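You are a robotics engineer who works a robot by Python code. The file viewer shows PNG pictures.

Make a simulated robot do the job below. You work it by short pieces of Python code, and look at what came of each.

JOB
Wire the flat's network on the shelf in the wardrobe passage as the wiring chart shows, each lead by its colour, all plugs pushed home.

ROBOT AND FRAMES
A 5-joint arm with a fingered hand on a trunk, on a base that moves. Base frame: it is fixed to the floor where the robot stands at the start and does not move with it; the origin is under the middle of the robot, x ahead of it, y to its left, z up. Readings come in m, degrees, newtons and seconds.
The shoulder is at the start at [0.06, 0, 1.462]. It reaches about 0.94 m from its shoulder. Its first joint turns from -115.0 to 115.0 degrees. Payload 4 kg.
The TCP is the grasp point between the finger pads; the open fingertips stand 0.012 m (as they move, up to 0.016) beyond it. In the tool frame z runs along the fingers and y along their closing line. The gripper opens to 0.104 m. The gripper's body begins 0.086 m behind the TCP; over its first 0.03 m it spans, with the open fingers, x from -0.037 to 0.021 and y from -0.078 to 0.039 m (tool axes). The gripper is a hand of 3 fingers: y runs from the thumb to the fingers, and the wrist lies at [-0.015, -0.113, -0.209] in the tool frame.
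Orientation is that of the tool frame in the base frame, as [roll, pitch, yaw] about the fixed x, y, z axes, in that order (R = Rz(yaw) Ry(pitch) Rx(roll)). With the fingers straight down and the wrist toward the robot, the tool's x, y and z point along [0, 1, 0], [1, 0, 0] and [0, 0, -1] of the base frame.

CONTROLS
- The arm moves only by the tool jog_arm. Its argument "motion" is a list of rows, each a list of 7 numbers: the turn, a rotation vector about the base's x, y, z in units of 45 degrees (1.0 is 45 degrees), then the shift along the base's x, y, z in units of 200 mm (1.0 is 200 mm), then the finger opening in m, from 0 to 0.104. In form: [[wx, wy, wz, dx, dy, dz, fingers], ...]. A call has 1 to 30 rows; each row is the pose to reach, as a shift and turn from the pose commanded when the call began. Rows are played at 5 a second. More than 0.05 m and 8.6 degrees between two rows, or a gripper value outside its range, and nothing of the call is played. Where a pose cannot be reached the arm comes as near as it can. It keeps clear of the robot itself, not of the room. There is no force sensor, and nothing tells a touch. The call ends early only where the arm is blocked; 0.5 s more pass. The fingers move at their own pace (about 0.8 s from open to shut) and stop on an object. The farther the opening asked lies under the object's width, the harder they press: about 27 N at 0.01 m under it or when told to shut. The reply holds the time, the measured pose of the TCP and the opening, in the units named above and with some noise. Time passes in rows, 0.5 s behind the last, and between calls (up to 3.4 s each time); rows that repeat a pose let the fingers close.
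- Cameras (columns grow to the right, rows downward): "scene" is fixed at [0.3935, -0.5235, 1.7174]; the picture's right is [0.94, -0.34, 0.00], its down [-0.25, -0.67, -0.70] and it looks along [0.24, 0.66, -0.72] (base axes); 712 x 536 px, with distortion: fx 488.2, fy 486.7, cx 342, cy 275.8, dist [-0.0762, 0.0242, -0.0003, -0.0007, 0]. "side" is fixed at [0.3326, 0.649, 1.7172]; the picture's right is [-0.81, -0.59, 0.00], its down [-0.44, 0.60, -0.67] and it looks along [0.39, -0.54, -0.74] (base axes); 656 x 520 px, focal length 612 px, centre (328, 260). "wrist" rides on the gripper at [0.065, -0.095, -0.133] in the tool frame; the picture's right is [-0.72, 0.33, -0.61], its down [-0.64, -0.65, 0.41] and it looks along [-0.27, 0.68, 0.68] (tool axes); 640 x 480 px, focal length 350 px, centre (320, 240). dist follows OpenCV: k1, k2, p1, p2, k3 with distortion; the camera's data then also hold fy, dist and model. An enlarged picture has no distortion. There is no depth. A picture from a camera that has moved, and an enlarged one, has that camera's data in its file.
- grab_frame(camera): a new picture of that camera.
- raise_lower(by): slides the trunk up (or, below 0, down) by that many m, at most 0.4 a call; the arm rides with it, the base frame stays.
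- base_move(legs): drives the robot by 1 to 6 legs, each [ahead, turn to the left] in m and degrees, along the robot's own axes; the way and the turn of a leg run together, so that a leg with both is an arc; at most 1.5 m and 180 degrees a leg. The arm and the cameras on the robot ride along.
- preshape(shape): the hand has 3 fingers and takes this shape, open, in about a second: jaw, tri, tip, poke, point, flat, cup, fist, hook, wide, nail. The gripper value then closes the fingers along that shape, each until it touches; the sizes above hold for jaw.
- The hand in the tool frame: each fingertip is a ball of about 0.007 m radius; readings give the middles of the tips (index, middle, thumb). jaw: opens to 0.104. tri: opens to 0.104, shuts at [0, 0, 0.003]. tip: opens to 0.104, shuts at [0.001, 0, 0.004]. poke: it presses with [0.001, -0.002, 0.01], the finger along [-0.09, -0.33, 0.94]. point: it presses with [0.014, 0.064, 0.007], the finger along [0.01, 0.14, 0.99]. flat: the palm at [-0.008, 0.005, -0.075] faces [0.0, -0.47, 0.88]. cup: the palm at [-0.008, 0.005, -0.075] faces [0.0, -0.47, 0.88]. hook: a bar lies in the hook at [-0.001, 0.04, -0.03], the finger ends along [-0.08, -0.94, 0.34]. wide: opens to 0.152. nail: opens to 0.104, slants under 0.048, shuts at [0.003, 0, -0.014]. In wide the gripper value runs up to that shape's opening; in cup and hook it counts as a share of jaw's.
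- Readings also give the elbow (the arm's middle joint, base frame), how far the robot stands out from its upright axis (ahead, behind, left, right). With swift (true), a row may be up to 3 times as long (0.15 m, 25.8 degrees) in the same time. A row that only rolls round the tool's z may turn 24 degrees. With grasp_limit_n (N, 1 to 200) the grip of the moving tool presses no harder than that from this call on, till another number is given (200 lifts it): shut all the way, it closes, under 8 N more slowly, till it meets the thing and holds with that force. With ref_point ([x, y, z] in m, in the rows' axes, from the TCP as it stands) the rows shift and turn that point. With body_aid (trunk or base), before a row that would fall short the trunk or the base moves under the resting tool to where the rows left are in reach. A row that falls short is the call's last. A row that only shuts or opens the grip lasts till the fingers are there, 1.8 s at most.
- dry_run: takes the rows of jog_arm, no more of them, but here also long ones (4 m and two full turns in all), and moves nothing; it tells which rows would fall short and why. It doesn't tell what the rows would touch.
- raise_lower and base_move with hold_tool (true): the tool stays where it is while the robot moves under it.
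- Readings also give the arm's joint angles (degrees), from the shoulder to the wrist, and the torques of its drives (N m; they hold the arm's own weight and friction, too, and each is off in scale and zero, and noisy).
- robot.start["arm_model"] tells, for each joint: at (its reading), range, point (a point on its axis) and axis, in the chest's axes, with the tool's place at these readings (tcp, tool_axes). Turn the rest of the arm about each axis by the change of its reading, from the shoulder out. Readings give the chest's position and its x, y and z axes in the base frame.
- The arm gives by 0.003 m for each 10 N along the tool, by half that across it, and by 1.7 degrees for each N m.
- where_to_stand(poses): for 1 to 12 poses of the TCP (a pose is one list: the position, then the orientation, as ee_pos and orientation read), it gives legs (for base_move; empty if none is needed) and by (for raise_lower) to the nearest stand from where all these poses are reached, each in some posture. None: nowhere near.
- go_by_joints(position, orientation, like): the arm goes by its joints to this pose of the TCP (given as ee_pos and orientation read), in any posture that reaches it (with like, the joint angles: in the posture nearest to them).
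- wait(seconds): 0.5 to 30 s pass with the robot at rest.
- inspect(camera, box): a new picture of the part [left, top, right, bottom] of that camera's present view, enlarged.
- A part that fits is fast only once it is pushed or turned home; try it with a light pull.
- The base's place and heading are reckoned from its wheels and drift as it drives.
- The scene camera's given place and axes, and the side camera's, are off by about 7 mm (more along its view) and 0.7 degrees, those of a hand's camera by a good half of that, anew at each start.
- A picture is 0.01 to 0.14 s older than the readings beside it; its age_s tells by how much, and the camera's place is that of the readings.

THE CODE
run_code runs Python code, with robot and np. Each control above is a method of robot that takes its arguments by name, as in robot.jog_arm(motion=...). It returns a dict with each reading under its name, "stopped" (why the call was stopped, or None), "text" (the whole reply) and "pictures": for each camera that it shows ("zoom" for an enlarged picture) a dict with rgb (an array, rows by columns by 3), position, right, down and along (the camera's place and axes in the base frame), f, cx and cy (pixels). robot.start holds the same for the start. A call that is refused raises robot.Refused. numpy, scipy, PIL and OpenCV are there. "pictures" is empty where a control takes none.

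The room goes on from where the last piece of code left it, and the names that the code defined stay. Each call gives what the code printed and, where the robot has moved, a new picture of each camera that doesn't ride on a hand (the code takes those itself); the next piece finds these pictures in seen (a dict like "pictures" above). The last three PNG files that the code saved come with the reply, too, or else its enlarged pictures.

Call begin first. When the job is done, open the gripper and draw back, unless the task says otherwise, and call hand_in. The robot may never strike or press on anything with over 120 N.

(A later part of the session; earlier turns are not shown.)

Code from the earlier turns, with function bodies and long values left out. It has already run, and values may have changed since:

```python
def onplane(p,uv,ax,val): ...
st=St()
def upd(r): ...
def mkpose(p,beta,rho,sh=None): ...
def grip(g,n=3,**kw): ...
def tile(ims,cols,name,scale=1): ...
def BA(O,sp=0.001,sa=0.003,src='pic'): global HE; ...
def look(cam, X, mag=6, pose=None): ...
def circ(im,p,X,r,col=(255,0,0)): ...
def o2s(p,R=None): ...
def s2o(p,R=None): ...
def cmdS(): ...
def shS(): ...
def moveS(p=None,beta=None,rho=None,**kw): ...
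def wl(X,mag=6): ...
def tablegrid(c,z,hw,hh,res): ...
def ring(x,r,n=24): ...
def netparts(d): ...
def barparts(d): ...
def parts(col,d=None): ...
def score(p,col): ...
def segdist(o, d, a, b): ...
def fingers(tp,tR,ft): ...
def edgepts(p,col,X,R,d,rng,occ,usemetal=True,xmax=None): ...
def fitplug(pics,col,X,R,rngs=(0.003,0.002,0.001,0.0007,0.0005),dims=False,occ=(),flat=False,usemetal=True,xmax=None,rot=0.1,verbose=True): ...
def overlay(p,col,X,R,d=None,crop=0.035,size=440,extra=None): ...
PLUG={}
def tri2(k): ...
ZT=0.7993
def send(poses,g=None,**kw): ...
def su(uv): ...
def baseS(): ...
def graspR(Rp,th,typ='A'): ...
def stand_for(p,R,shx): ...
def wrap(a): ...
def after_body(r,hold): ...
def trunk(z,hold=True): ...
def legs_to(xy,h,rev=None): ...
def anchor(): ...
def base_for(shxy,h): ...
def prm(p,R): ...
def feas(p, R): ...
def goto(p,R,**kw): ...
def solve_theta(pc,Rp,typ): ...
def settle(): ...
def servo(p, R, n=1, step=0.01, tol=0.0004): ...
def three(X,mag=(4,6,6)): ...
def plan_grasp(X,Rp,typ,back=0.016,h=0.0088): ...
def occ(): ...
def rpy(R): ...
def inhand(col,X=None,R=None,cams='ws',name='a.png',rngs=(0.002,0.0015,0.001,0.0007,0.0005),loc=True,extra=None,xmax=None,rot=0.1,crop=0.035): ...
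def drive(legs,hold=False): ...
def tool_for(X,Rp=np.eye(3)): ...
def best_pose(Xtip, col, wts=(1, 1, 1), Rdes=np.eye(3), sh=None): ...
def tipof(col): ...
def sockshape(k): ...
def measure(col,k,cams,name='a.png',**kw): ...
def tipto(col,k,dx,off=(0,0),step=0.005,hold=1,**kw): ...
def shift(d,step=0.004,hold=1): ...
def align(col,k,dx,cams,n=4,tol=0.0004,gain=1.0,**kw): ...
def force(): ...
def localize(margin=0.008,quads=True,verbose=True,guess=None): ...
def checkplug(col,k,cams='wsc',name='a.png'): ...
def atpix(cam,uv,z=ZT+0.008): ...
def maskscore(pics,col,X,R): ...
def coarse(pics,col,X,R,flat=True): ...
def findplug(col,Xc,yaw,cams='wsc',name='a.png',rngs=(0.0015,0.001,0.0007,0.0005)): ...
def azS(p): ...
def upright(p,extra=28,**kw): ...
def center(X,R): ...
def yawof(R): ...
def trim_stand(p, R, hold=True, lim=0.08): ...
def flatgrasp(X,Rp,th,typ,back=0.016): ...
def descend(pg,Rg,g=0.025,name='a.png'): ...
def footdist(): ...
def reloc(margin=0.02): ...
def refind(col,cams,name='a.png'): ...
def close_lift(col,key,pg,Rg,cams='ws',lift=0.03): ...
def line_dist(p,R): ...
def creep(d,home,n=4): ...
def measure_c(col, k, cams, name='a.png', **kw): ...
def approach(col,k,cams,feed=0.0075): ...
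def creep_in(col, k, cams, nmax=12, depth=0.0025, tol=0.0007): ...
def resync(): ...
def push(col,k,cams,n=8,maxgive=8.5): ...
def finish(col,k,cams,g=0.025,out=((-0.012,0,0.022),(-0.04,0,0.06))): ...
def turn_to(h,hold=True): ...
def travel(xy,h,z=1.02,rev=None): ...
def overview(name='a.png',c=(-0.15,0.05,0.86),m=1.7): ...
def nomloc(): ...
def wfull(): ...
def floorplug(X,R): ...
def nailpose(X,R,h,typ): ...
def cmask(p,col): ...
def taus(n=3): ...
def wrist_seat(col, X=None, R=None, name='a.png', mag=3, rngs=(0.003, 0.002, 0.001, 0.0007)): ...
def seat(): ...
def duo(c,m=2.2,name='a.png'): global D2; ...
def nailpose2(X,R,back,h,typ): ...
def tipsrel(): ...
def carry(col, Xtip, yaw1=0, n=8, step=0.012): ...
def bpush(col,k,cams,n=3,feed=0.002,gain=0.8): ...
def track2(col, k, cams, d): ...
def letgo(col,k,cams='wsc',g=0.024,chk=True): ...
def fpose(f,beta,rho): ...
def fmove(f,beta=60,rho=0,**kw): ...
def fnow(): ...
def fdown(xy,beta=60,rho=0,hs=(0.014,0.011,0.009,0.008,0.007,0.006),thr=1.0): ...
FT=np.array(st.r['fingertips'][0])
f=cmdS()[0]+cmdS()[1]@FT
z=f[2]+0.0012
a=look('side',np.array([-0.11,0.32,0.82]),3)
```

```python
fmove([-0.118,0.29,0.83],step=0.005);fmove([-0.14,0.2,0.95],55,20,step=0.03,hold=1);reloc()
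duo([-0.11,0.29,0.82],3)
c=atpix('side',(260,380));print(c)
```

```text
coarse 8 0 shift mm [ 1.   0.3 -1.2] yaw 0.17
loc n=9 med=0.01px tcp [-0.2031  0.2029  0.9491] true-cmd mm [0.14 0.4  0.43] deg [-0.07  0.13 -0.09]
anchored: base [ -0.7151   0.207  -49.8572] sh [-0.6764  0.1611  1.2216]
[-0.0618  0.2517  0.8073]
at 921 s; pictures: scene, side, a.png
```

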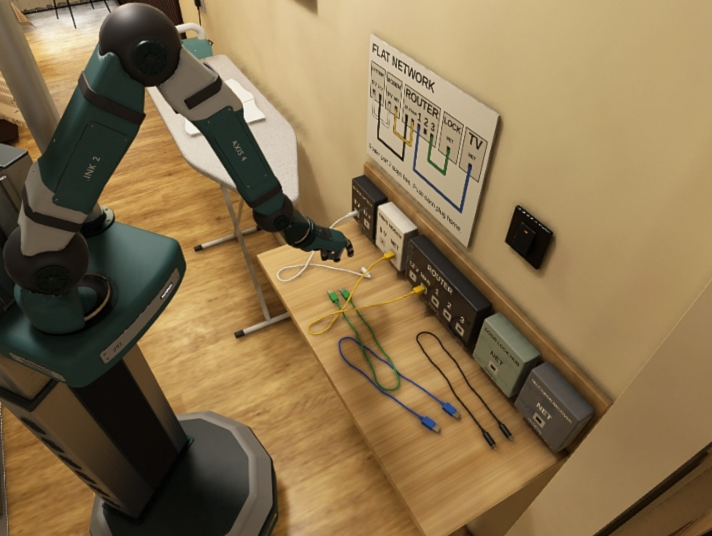

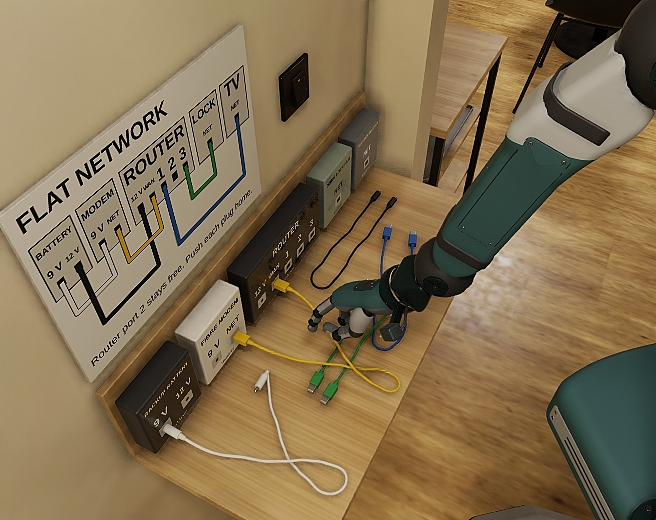

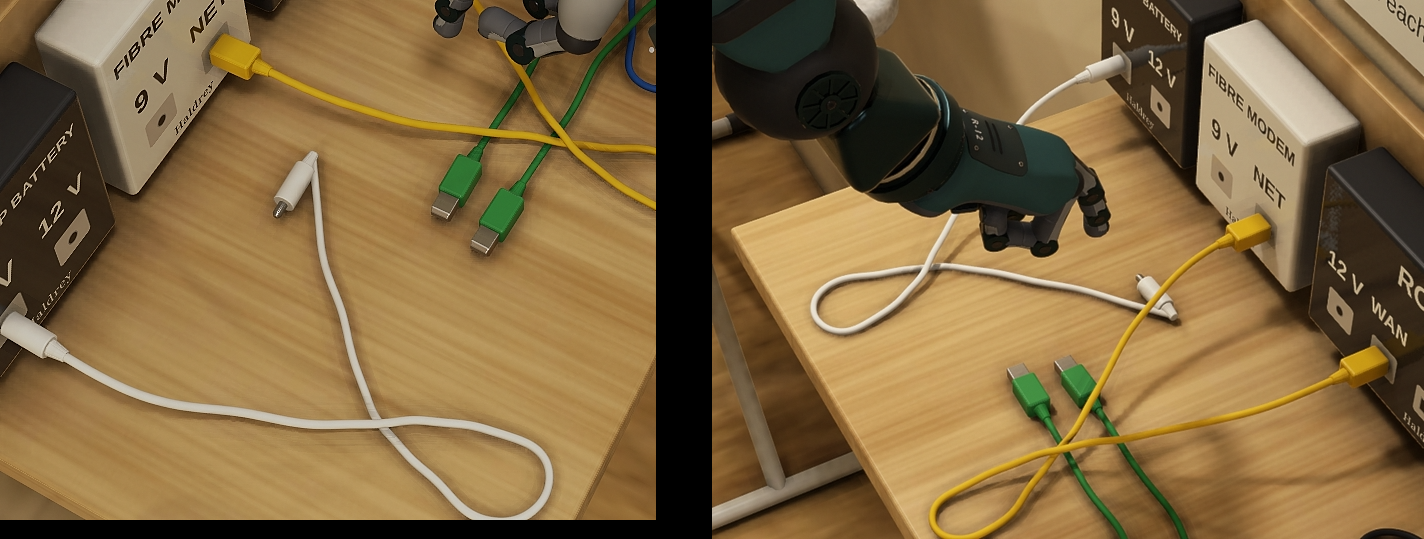

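```python
for uv in [(315,160),(317,200),(323,260),(330,282),(338,300),(350,350),(365,395),(380,420)]:print(uv,onplane(D2[0],np.array(uv,float),2,ZT+0.0025).round(4))
q=onplane(D2[0],np.array((326.5,272.)),2,ZT+0.0025);print(q)
fmove([q[0],q[1],0.88],60,-15,step=0.02,hold=1);fnow()
fmove([q[0],q[1],0.825],60,-15,step=0.01,hold=1);fnow()
fmove([q[0],q[1],0.817],60,-15,step=0.01,hold=1);fnow()
tile(three(q,mag=(3,5,6)),3,'a.png',0.8)
```

```text
(315, 160) [-0.0637  0.2305  0.8018]
(317, 200) [-0.0784  0.2524  0.8018]
(323, 260) [-0.1011  0.2831  0.8018]
(330, 282) [-0.1115  0.2927  0.8018]
(338, 300) [-0.121   0.2999  0.8018]
(350, 350) [-0.1417  0.3219  0.8018]
(365, 395) [-0.1617  0.34    0.8018]
(380, 420) [-0.1756  0.3481  0.8018]
[-0.1066  0.2884  0.8018]
finger [-0.1094  0.2858  0.879 ] above shelf mm 79.7 True
finger [-0.104   0.2897  0.825 ] above shelf mm 25.7 True
localize failed 2
localize failed 2
finger [-0.1063  0.2883  0.8159] above shelf mm 16.6 False
at 924 s; pictures: scene, side, a.png
```

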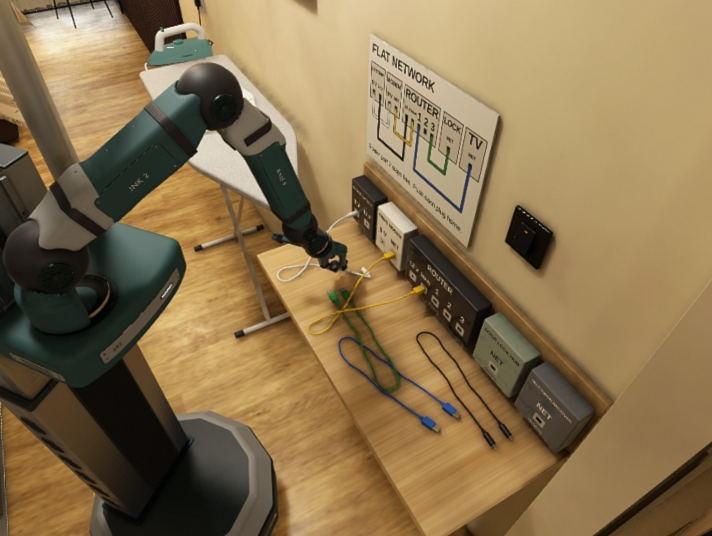

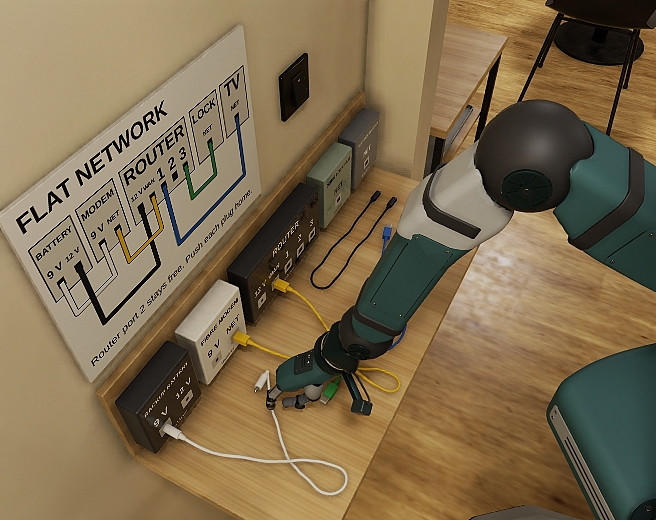

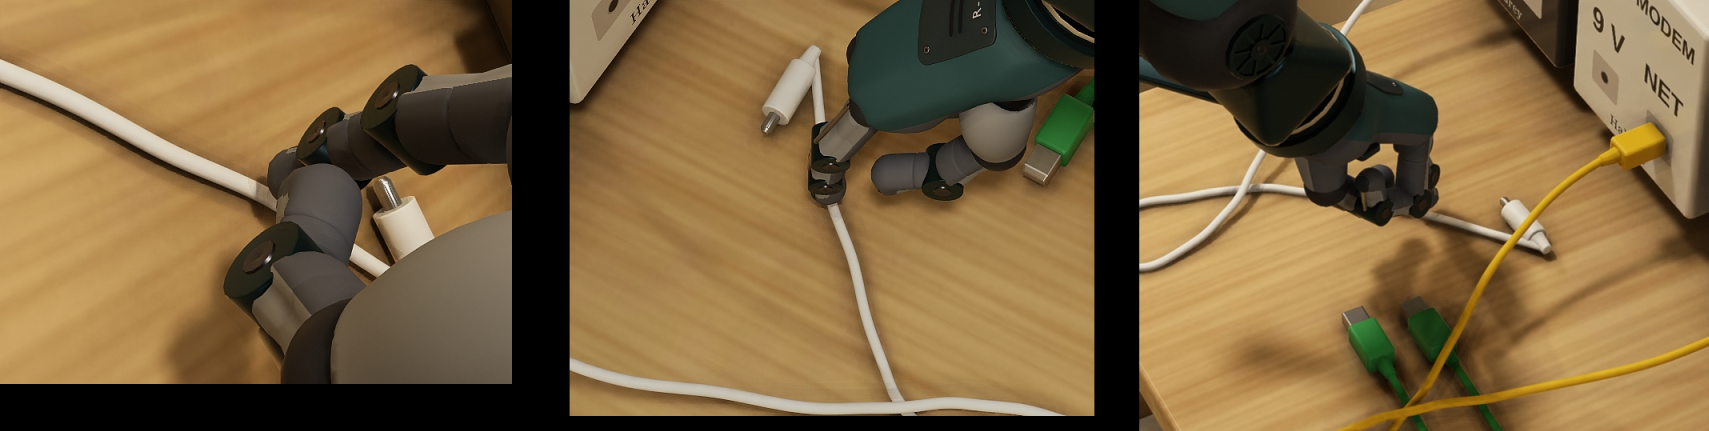

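```python
h=fdown(q[:2],60,-15,hs=(0.015,0.013,0.0115,0.010,0.009,0.008),thr=1.5)
d=np.array([-0.0424,0.0424])
fmove([q[0]+d[0]/2,q[1]+d[1]/2,ZT+h],60,-15,step=0.004,hold=1);print(taus(1));a=look('side',np.array([-0.13,0.31,0.82]),3)
fmove([q[0]+d[0],q[1]+d[1],ZT+h],60,-15,step=0.004,hold=1);print(taus(1))
duo([-0.13,0.31,0.82],3);tile([a]+D2,3,'a.png',0.8)
```

```text
0.015 [0. 0. 0.]
0.013 [-0.01  0.26 -0.03]
0.0115 [ 0.41 -0.06  0.06]
0.01 [1.33 0.36 0.5 ]
0.009 [1.93 0.66 0.56]
[-12.38  -1.35   0.23]
[-10.68   0.07   0.84]
at 938 s; pictures: scene, side, a.png
```

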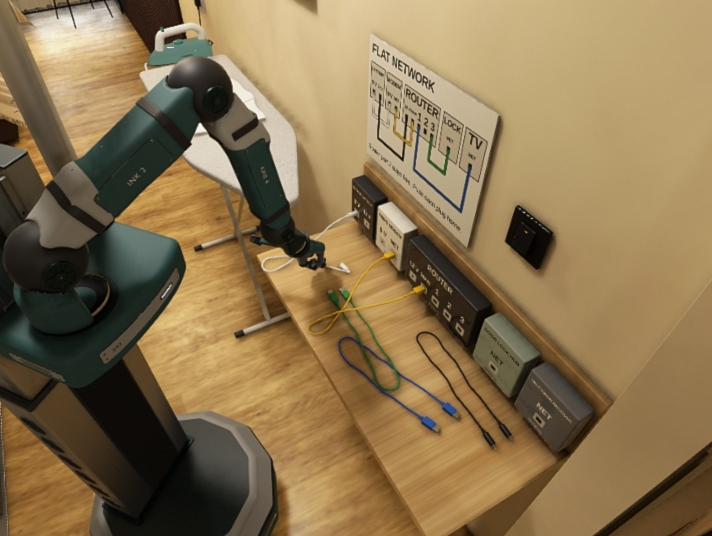

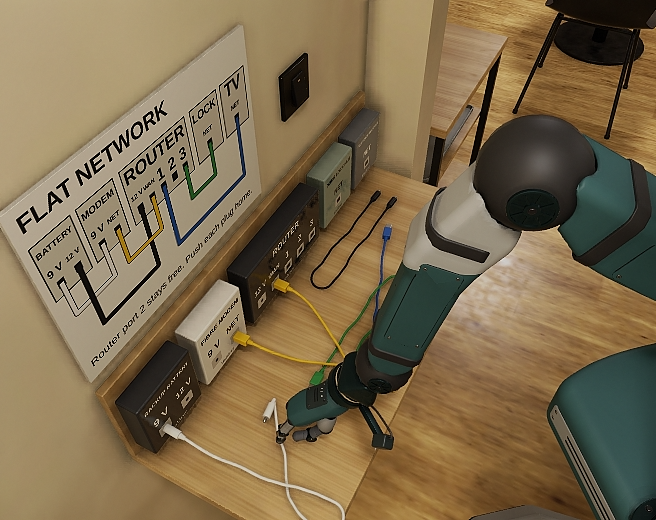

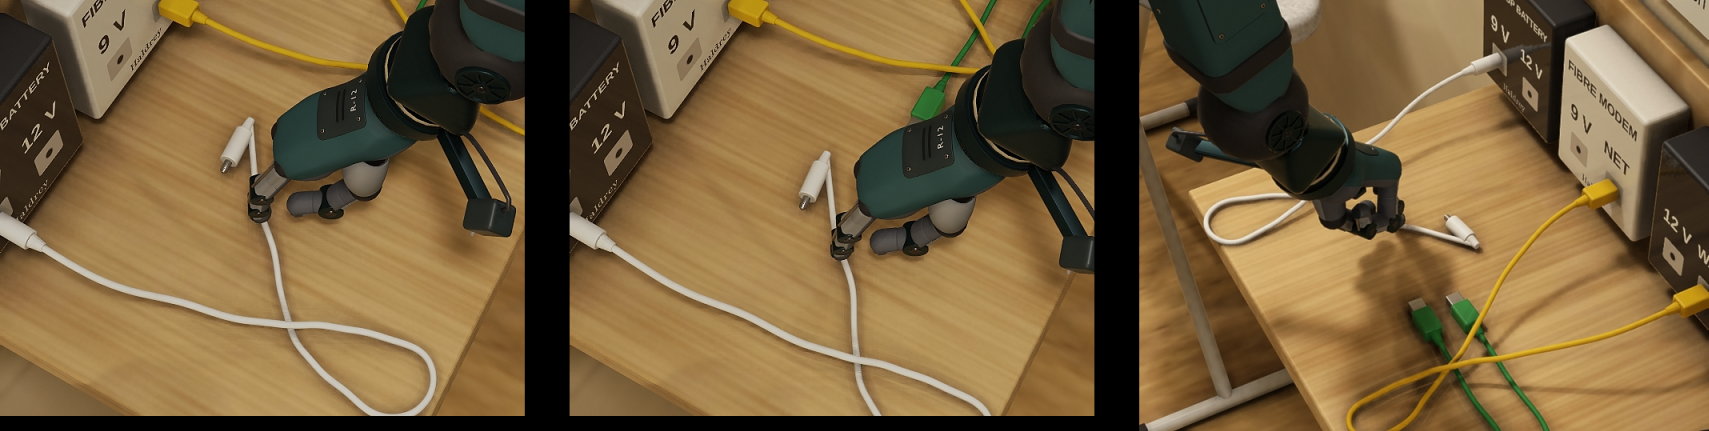

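```python
fmove([q[0]+d[0],q[1]+d[1],ZT+0.02],60,-15,step=0.004);fmove([-0.15,0.2,0.93],55,10,step=0.03,hold=1);reloc()
c=atpix('side',(269,410));PLUG['wh2']=findplug('white',c,93,cams='ws',name='b.png')
X,R=PLUG['wh2'];print('joint',X-R[:,0]*0.036)
duo([-0.13,0.31,0.82],3)
```

```text
coarse 6 0 shift mm [ 0.5  0.2 -1.1] yaw 0.16
loc n=6 med=0.01px tcp [-0.2135  0.1941  0.9294] true-cmd mm [-0.03  0.68  0.61] deg [-0.11  0.15 -0.15]
anchored: base [ -0.7152   0.207  -49.846 ] sh [-0.6765  0.1611  1.2224]
  coarse score 1.0 [23.1  4.1 -0.7]
white X [-0.0827  0.3103  0.806 ] rpy [-0.  -0.1 91.3] n [84, 34, 77, 17] med 0.34
joint [-0.0819  0.2743  0.8059]
at 941 s; pictures: scene, side, b.png, a.png
```

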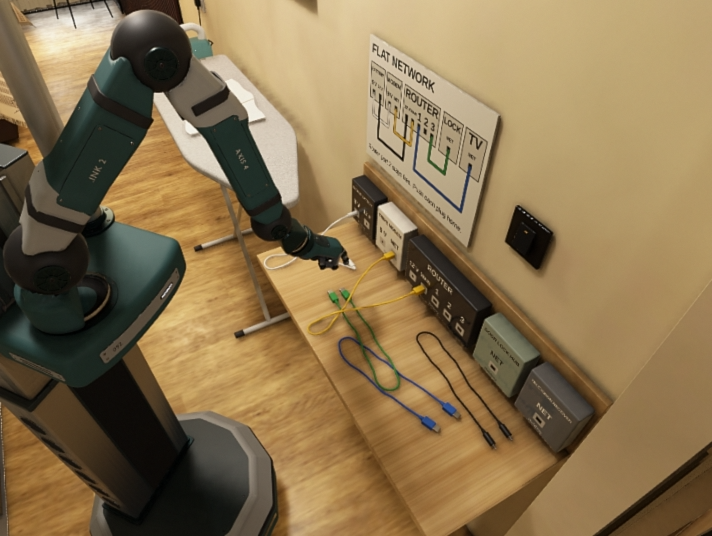

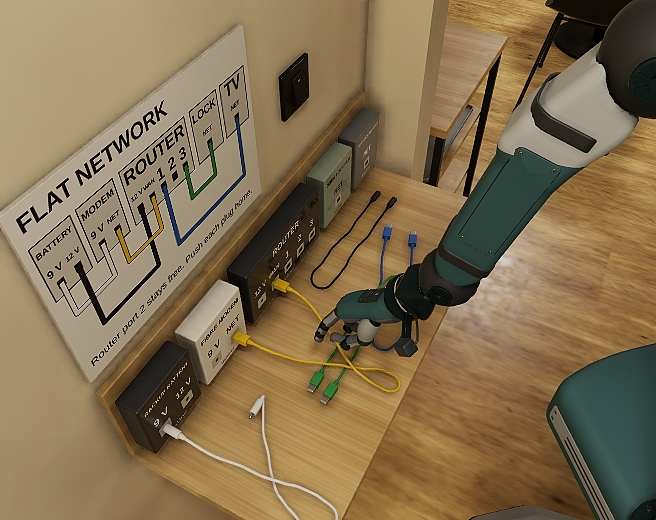

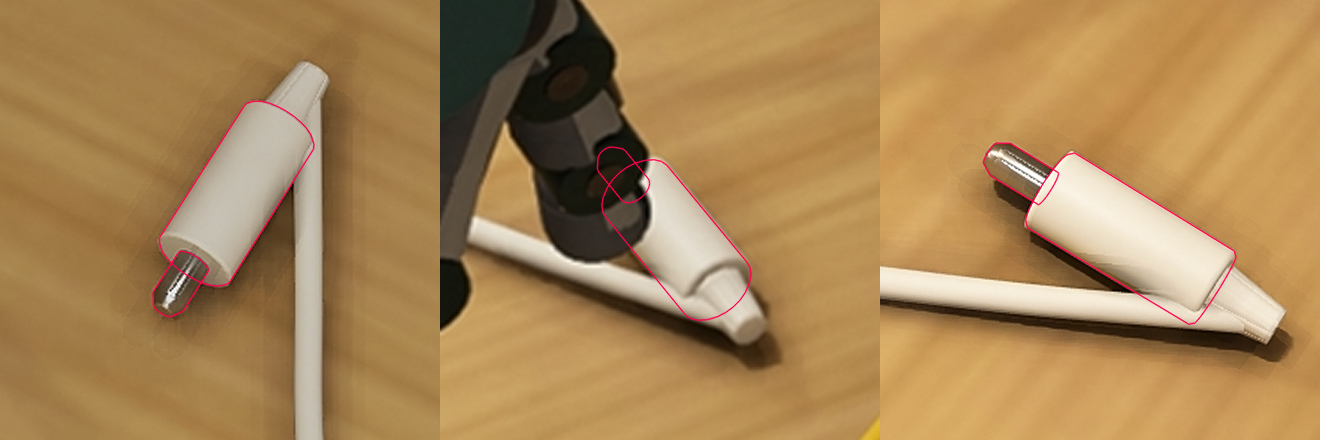

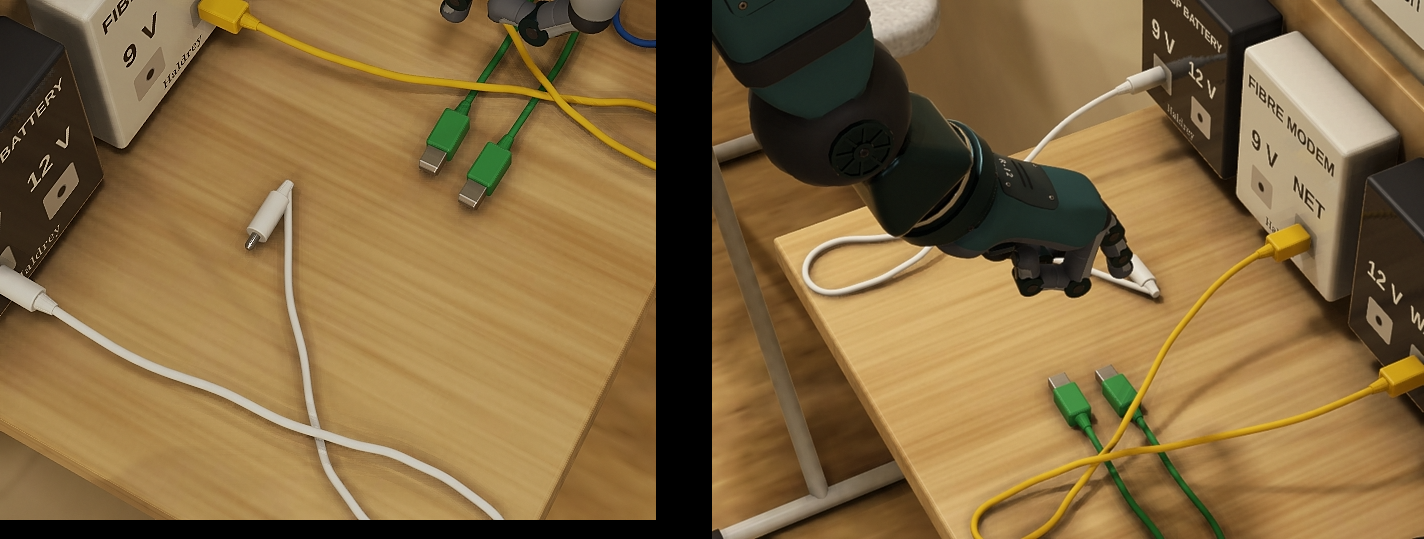

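```python
J=(X-R[:,0]*0.036)[:2]
def arcpt(J,a,r):return J+r*np.array([np.cos(np.radians(a)),np.sin(np.radians(a))])
q=arcpt(J,107,0.052)
fmove([q[0],q[1],0.87],60,-25,step=0.02,hold=1);fnow();fmove([q[0],q[1],0.825],60,-25,step=0.01,hold=1);fnow()
zf=ZT+0.009
fmove([q[0],q[1],zf],60,-25,step=0.005,hold=1);print(taus(1))
ims=[look('side',np.array([-0.08,0.29,0.81]),5)]
for a,r in [(106,0.042),(95,0.04),(80,0.039),(65,0.039)]:
    q=arcpt(J,a,r);fmove([q[0],q[1],zf],60,-25,step=0.004)
grip(0.104,1);print(taus(1))
ims+=[look('side',np.array([-0.08,0.29,0.81]),5),look('scene',np.array([-0.08,0.29,0.81]),6)];tile(ims,3,'a.png',0.8)
```

```text
finger [-0.0988  0.323   0.8674] above shelf mm 68.1 True
finger [-0.0981  0.3239  0.8225] above shelf mm 23.2 True
[-15.19  -2.86  -0.51]
[-15.49  -3.03  -0.47]
at 951 s; pictures: scene, side, a.png
```

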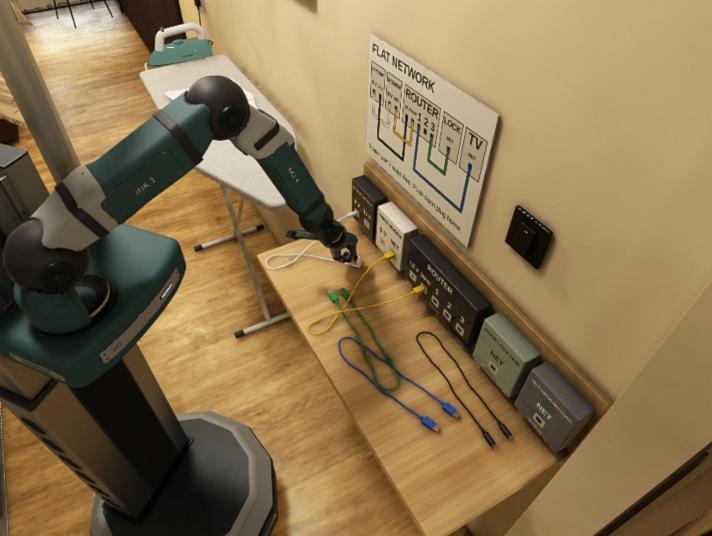

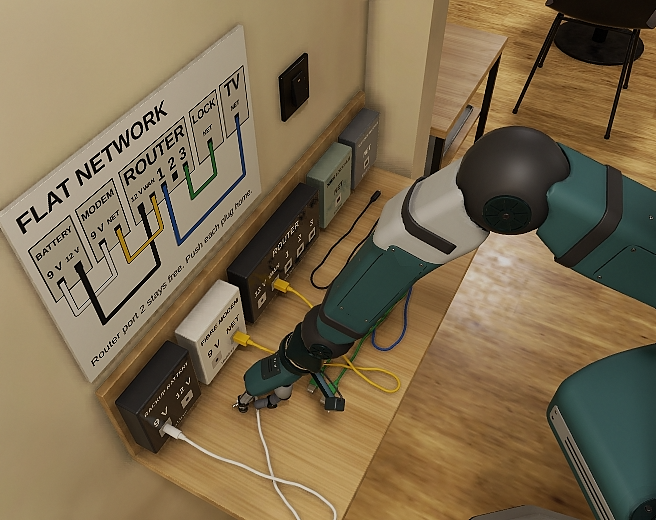

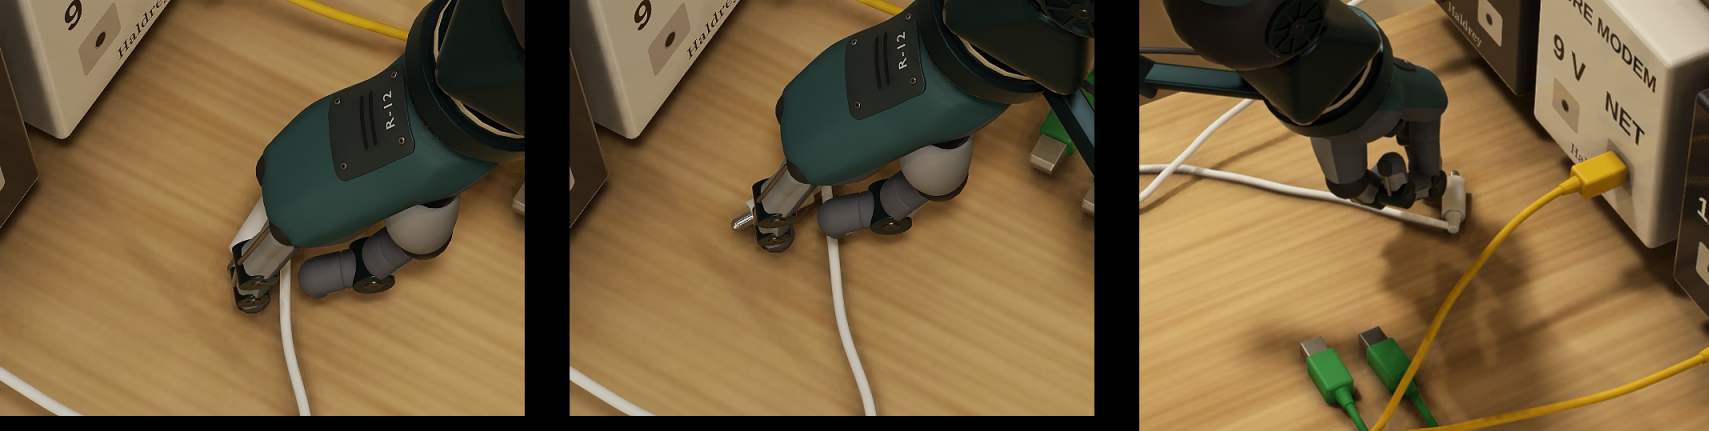

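```python
J=onplane(ims[2],np.array([392.,282.]),2,ZT+0.006)[:2];print(J,q,np.degrees(np.arctan2(*(q-J)[::-1])),np.linalg.norm(q-J))
for a,r,ro in [(60,0.038,-27),(45,0.037,-30),(30,0.037,-33),(15,0.037,-36)]:
    q=arcpt(J,a,r);fmove([q[0],q[1],zf],60,ro,step=0.004)
grip(0.104,1);print(taus(1),q)
ims=[look('side',np.array([-0.07,0.28,0.81]),5),look('scene',np.array([-0.07,0.28,0.81]),6)];tile(ims,2,'a.png')
```

```text
[-0.0679  0.279 ] [-0.0654  0.3097] 85.28926551392755 0.03073782192018642
[-16.09  -3.56  -0.38] [-0.0322  0.2886]
at 957 s; pictures: scene, side, a.png
```

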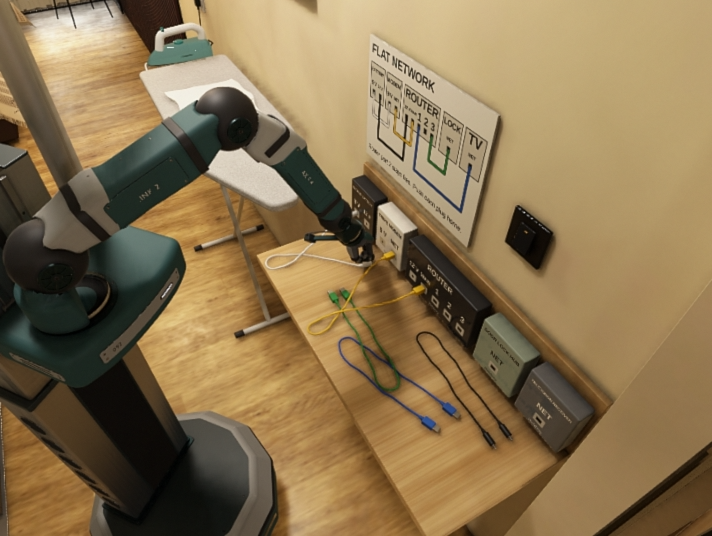

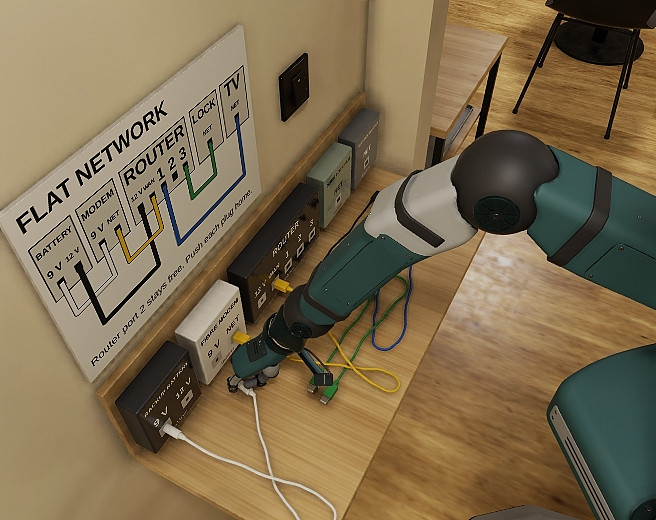

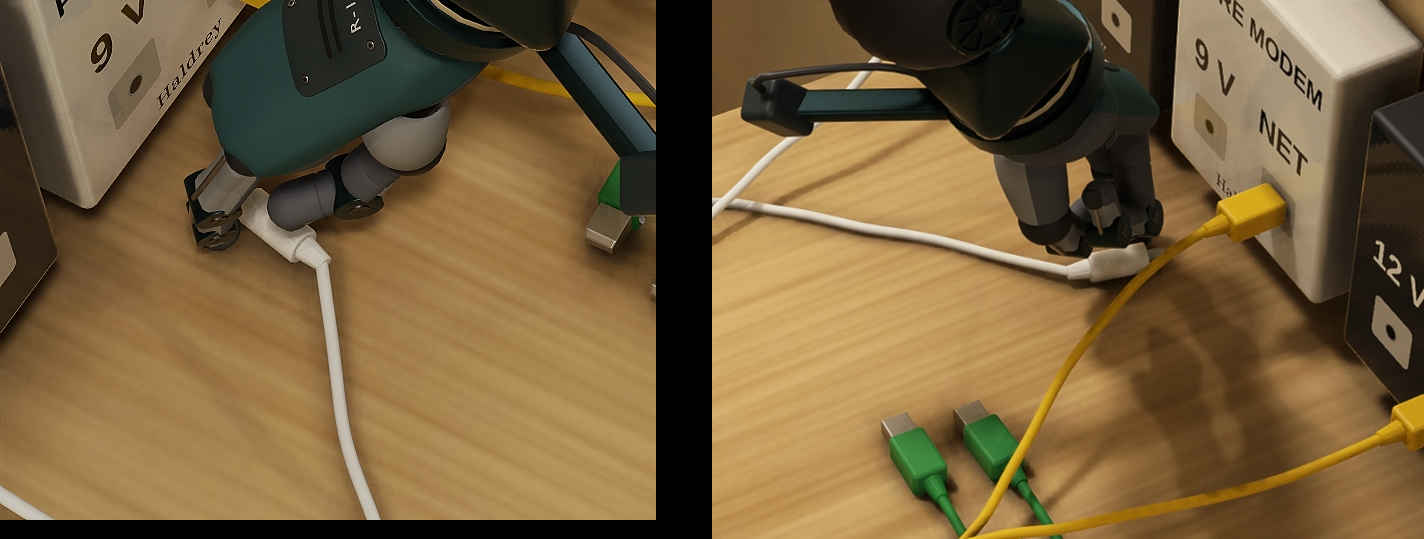

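```python
J=onplane(ims[0],np.array([322.,260.]),2,ZT+0.006)[:2];print(J,q,np.degrees(np.arctan2(*(q-J)[::-1])),np.linalg.norm(q-J))
for a,r,ro in [(0,0.036,-38),(-10,0.035,-40),(-16,0.035,-42)]:
    q=arcpt(J,a,r);fmove([q[0],q[1],zf],60,ro,step=0.004)
grip(0.104,1);print(taus(1),q)
a=look('scene',np.array([-0.07,0.28,0.81]),6)
fmove([q[0]-0.004,q[1]+0.012,zf+0.012],60,-42,step=0.004);fmove([-0.09,0.3,0.90],60,-30,step=0.015);fmove([-0.15,0.18,0.95],55,10,step=0.03,hold=1);reloc()
c=np.r_[arcpt(J,-35,0.023),0.806];PLUG['wh2']=findplug('white',c,-35,cams='ws',name='b.png')
duo([-0.1,0.29,0.82],3);tile([a]+D2,3,'a.png',0.8)
```

```text
[-0.0665  0.2793] [-0.0322  0.2886] 15.221929377422716 0.0356336216239877
[-14.61  -2.46   0.21] [-0.0329  0.2696]
coarse 6 0 shift mm [-0.8 -0.5 -0.2] yaw 0.05
loc n=8 med=0.02px tcp [-0.2154  0.1756  0.9493] true-cmd mm [-0.49  0.37 -0.39] deg [-0.09 -0.17 -0.06]
anchored: base [ -0.7178   0.2061 -49.8602] sh [-0.6791  0.1603  1.2224]
  coarse score 1.01 [-5.  -1.7 -4.2]
white X [-0.0422  0.257   0.8059] rpy [  0.    0.1 -47.6] n [106, 23, 97, 22] med 0.45
at 965 s; pictures: scene, side, b.png, a.png
```

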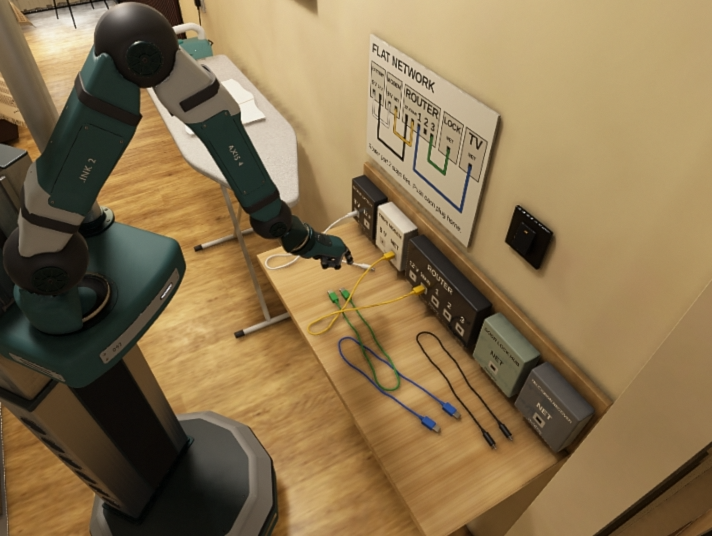

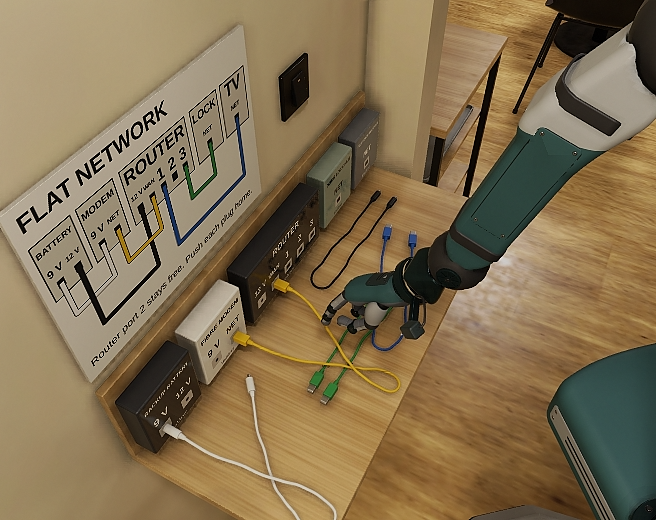

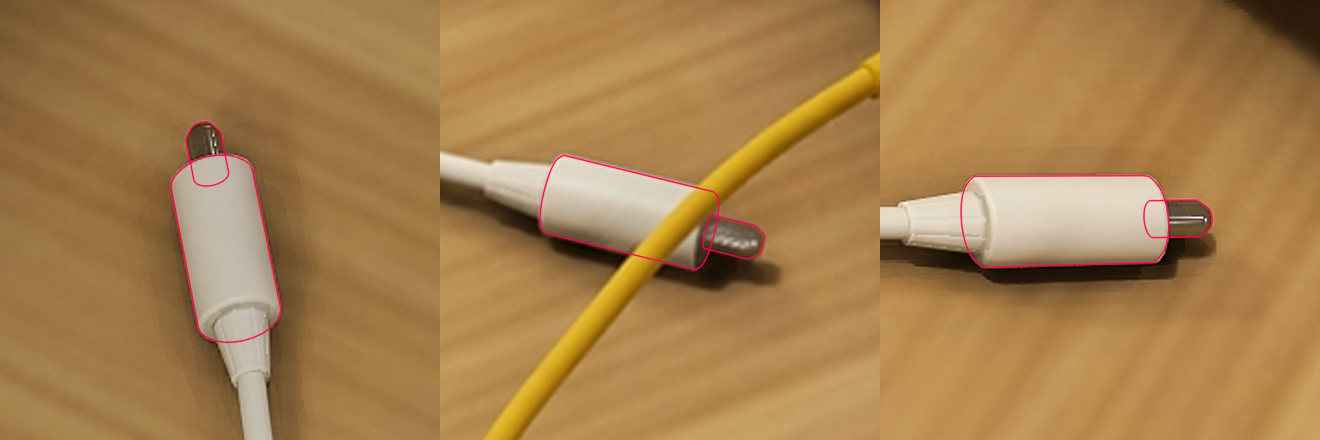

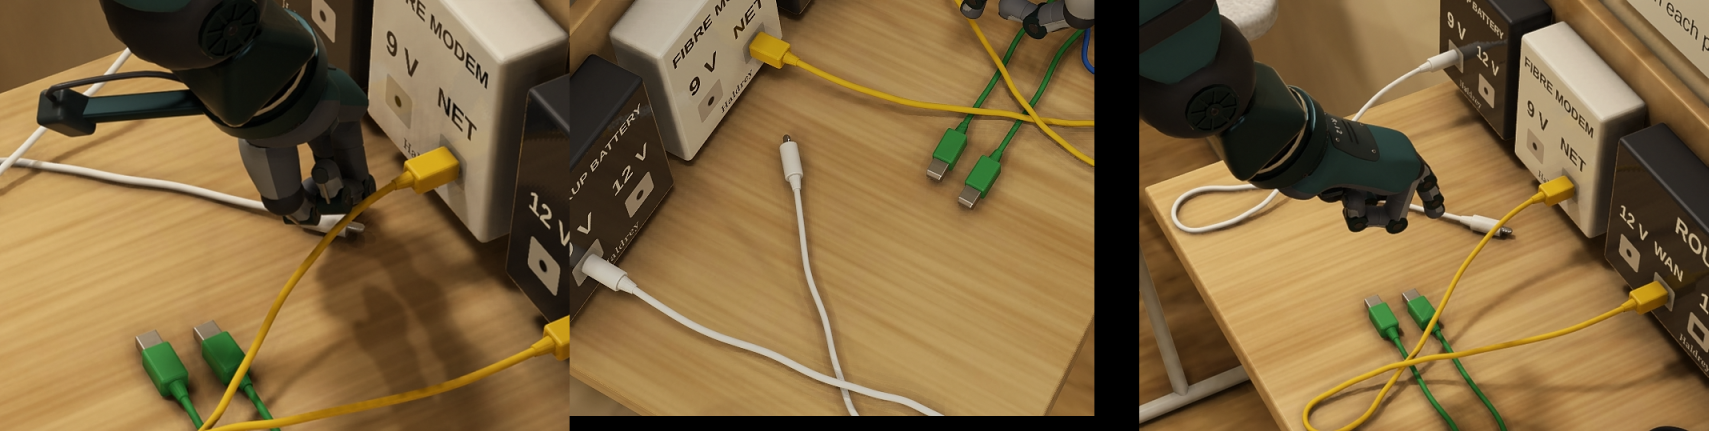

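```python
upd(robot.preshape(shape='nail'));st.g=0.104;grip(0.022,4)
moveS([-0.2,0.22,0.96],60,0);drive([[-0.05,0]],False);reloc()
st.typ='B';X,R=PLUG['wh2'];pg,Rg=nailpose2(X,R,0.015,0.006,'B')
goto(pg+[-0.03,0.02,0.10],Rg);servo(pg+[-0.012,0.012,0.04],Rg,0,step=0.02);t0=taus(2);print(t0)
PLUG['wh2']=findplug('white',center(X,R),yawof(R),cams='wsc',name='b.png')
duo(pg,3)
```

```text
base [ -0.7501   0.245  -49.905 ] sh [-0.7115  0.1991  1.222 ]
coarse 5 0 shift mm [ 3.  -1.3 -0.8] yaw 0.16
loc n=6 med=0.01px tcp [-0.2293  0.2579  0.9585] true-cmd mm [ 0.19  0.6  -0.05] deg [-0.1   0.02 -0.12]
anchored: base [ -0.7469   0.2439 -49.8675] sh [-0.7083  0.1981  1.2212]
theta 32.7 joints [ 15.3  -11.17  70.94 -17.55 -46.86   0.57]
servo err mm [-3.85 -0.02 -0.34] deg [ 0.69 -0.08  0.27]
[-16.215  -3.375  -0.8  ]
  coarse score 0.12 [-1.2  1.1 -0.6]
white X [-0.0448  0.2575  0.8073] rpy [  0.    1.3 -46.5] n [94, 14, 0, 0, 56, 10] med 0.46
at 976 s; pictures: scene, side, b.png, a.png
```

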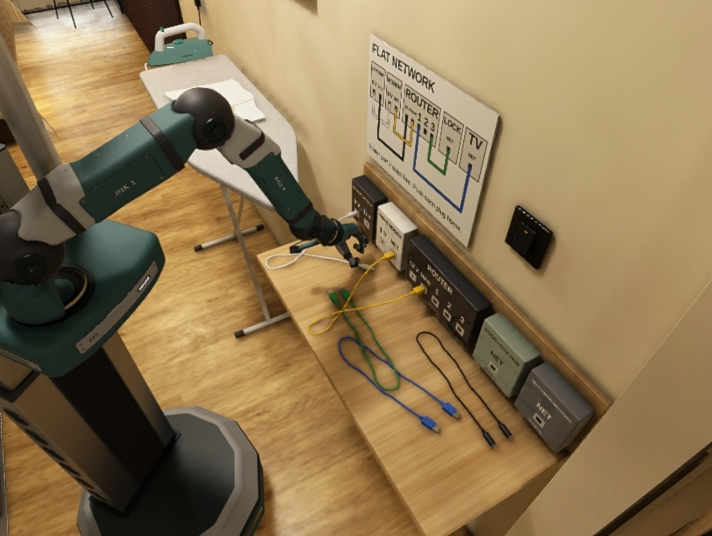

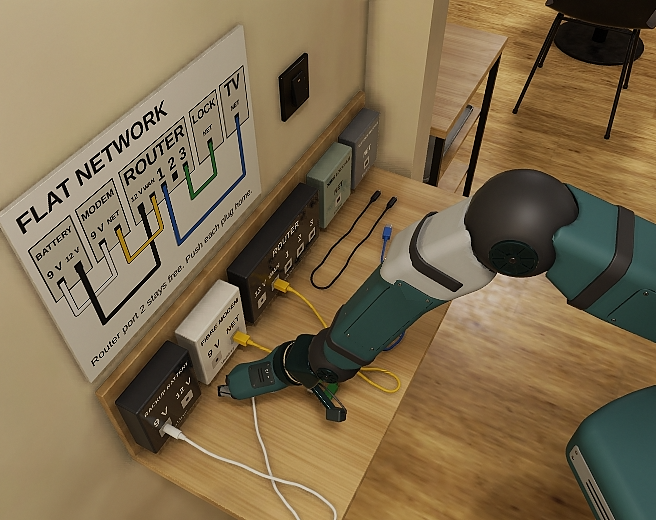

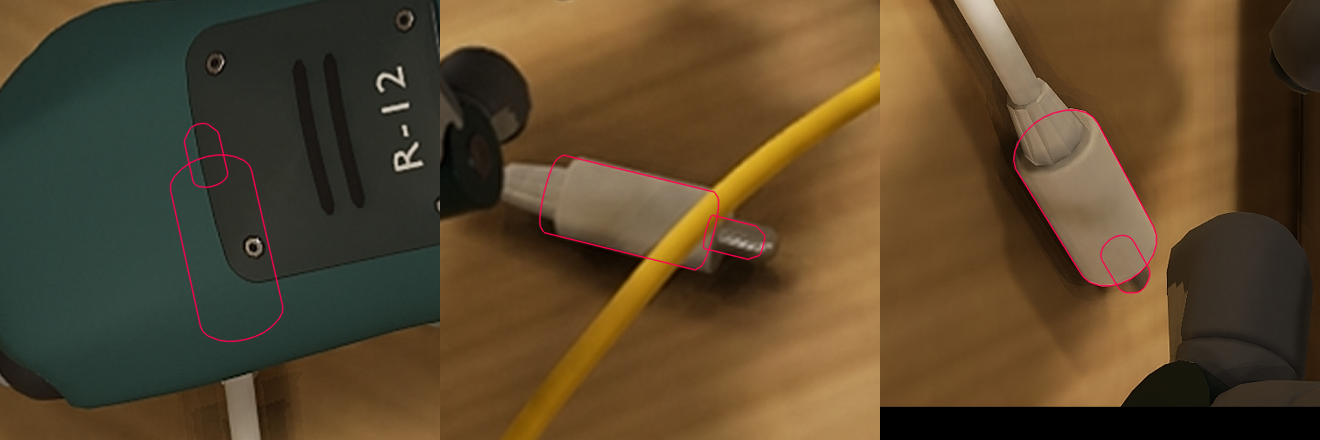

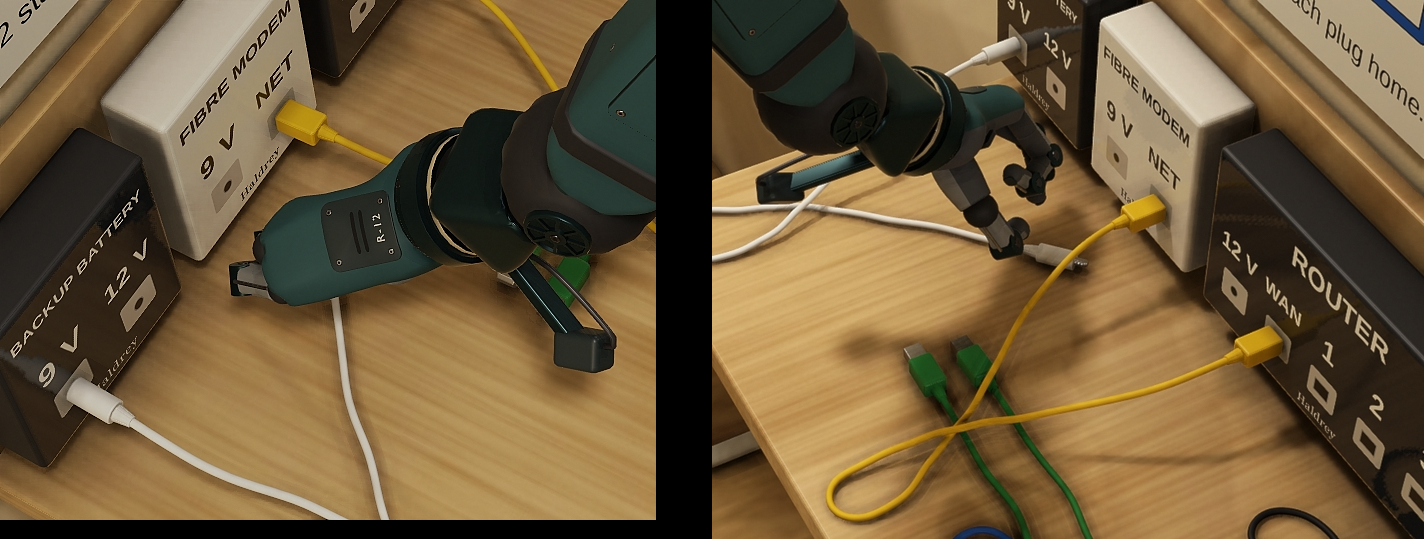

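```python
PLUG['wh2']=(X,R)
localize(0.005)
def plugfix(col,X,R,name='b.png'):
    # correct the tool's place by the wrist view of a plug that lies at a known place
    p=wl(center(X,R),4);X1,R1=coarse([p],col,X,R)
    X1,R1,_=fitplug([p],col,X1,R1,occ=occ(),rngs=(0.002,0.001,0.0007),flat=True,verbose=False)
    o=st.wpose[0];c=center(X1,R1);c=o+(c-o)*(X[2]-o[2])/(c[2]-o[2]);e=center(X,R)-c;print('plug says tool is off by mm',(e*1000).round(1),'yaw',round(yawof(R1)-yawof(R),1))
    if name:tile([overlay(p,col,X1,R1)],1,name)
    return e
e=plugfix('white',X,R)
goto(pg+[-0.004,0.004,0.018],Rg,step=0.006,hold=1);print(taus(2)-t0);localize(0.005);e=plugfix('white',X,R)
tile(three(center(X,R),mag=(3,4,6)),3,'a.png',0.8)
```

```text
loc n=4 med=0.03px tcp [-0.0618  0.2733  0.8349] true-cmd mm [-0.    0.21  0.21] deg [-0.05 -0.11 -0.05]
  coarse score 0.97 [ 0.5 -0.5 -0.3]
plug says tool is off by mm [-0.1  0.2  0. ] yaw 0.2
[-0.425 -0.375  0.075]
loc n=3 med=0.01px tcp [-0.0458  0.2656  0.8136] true-cmd mm [4.17 0.49 0.6 ] deg [-0.21  0.09  0.01]
  coarse score 0.71 [-2.9  3.5  0.1]
plug says tool is off by mm [-0.   0.1  0. ] yaw 0.1
at 979 s; pictures: scene, side, b.png, a.png
```

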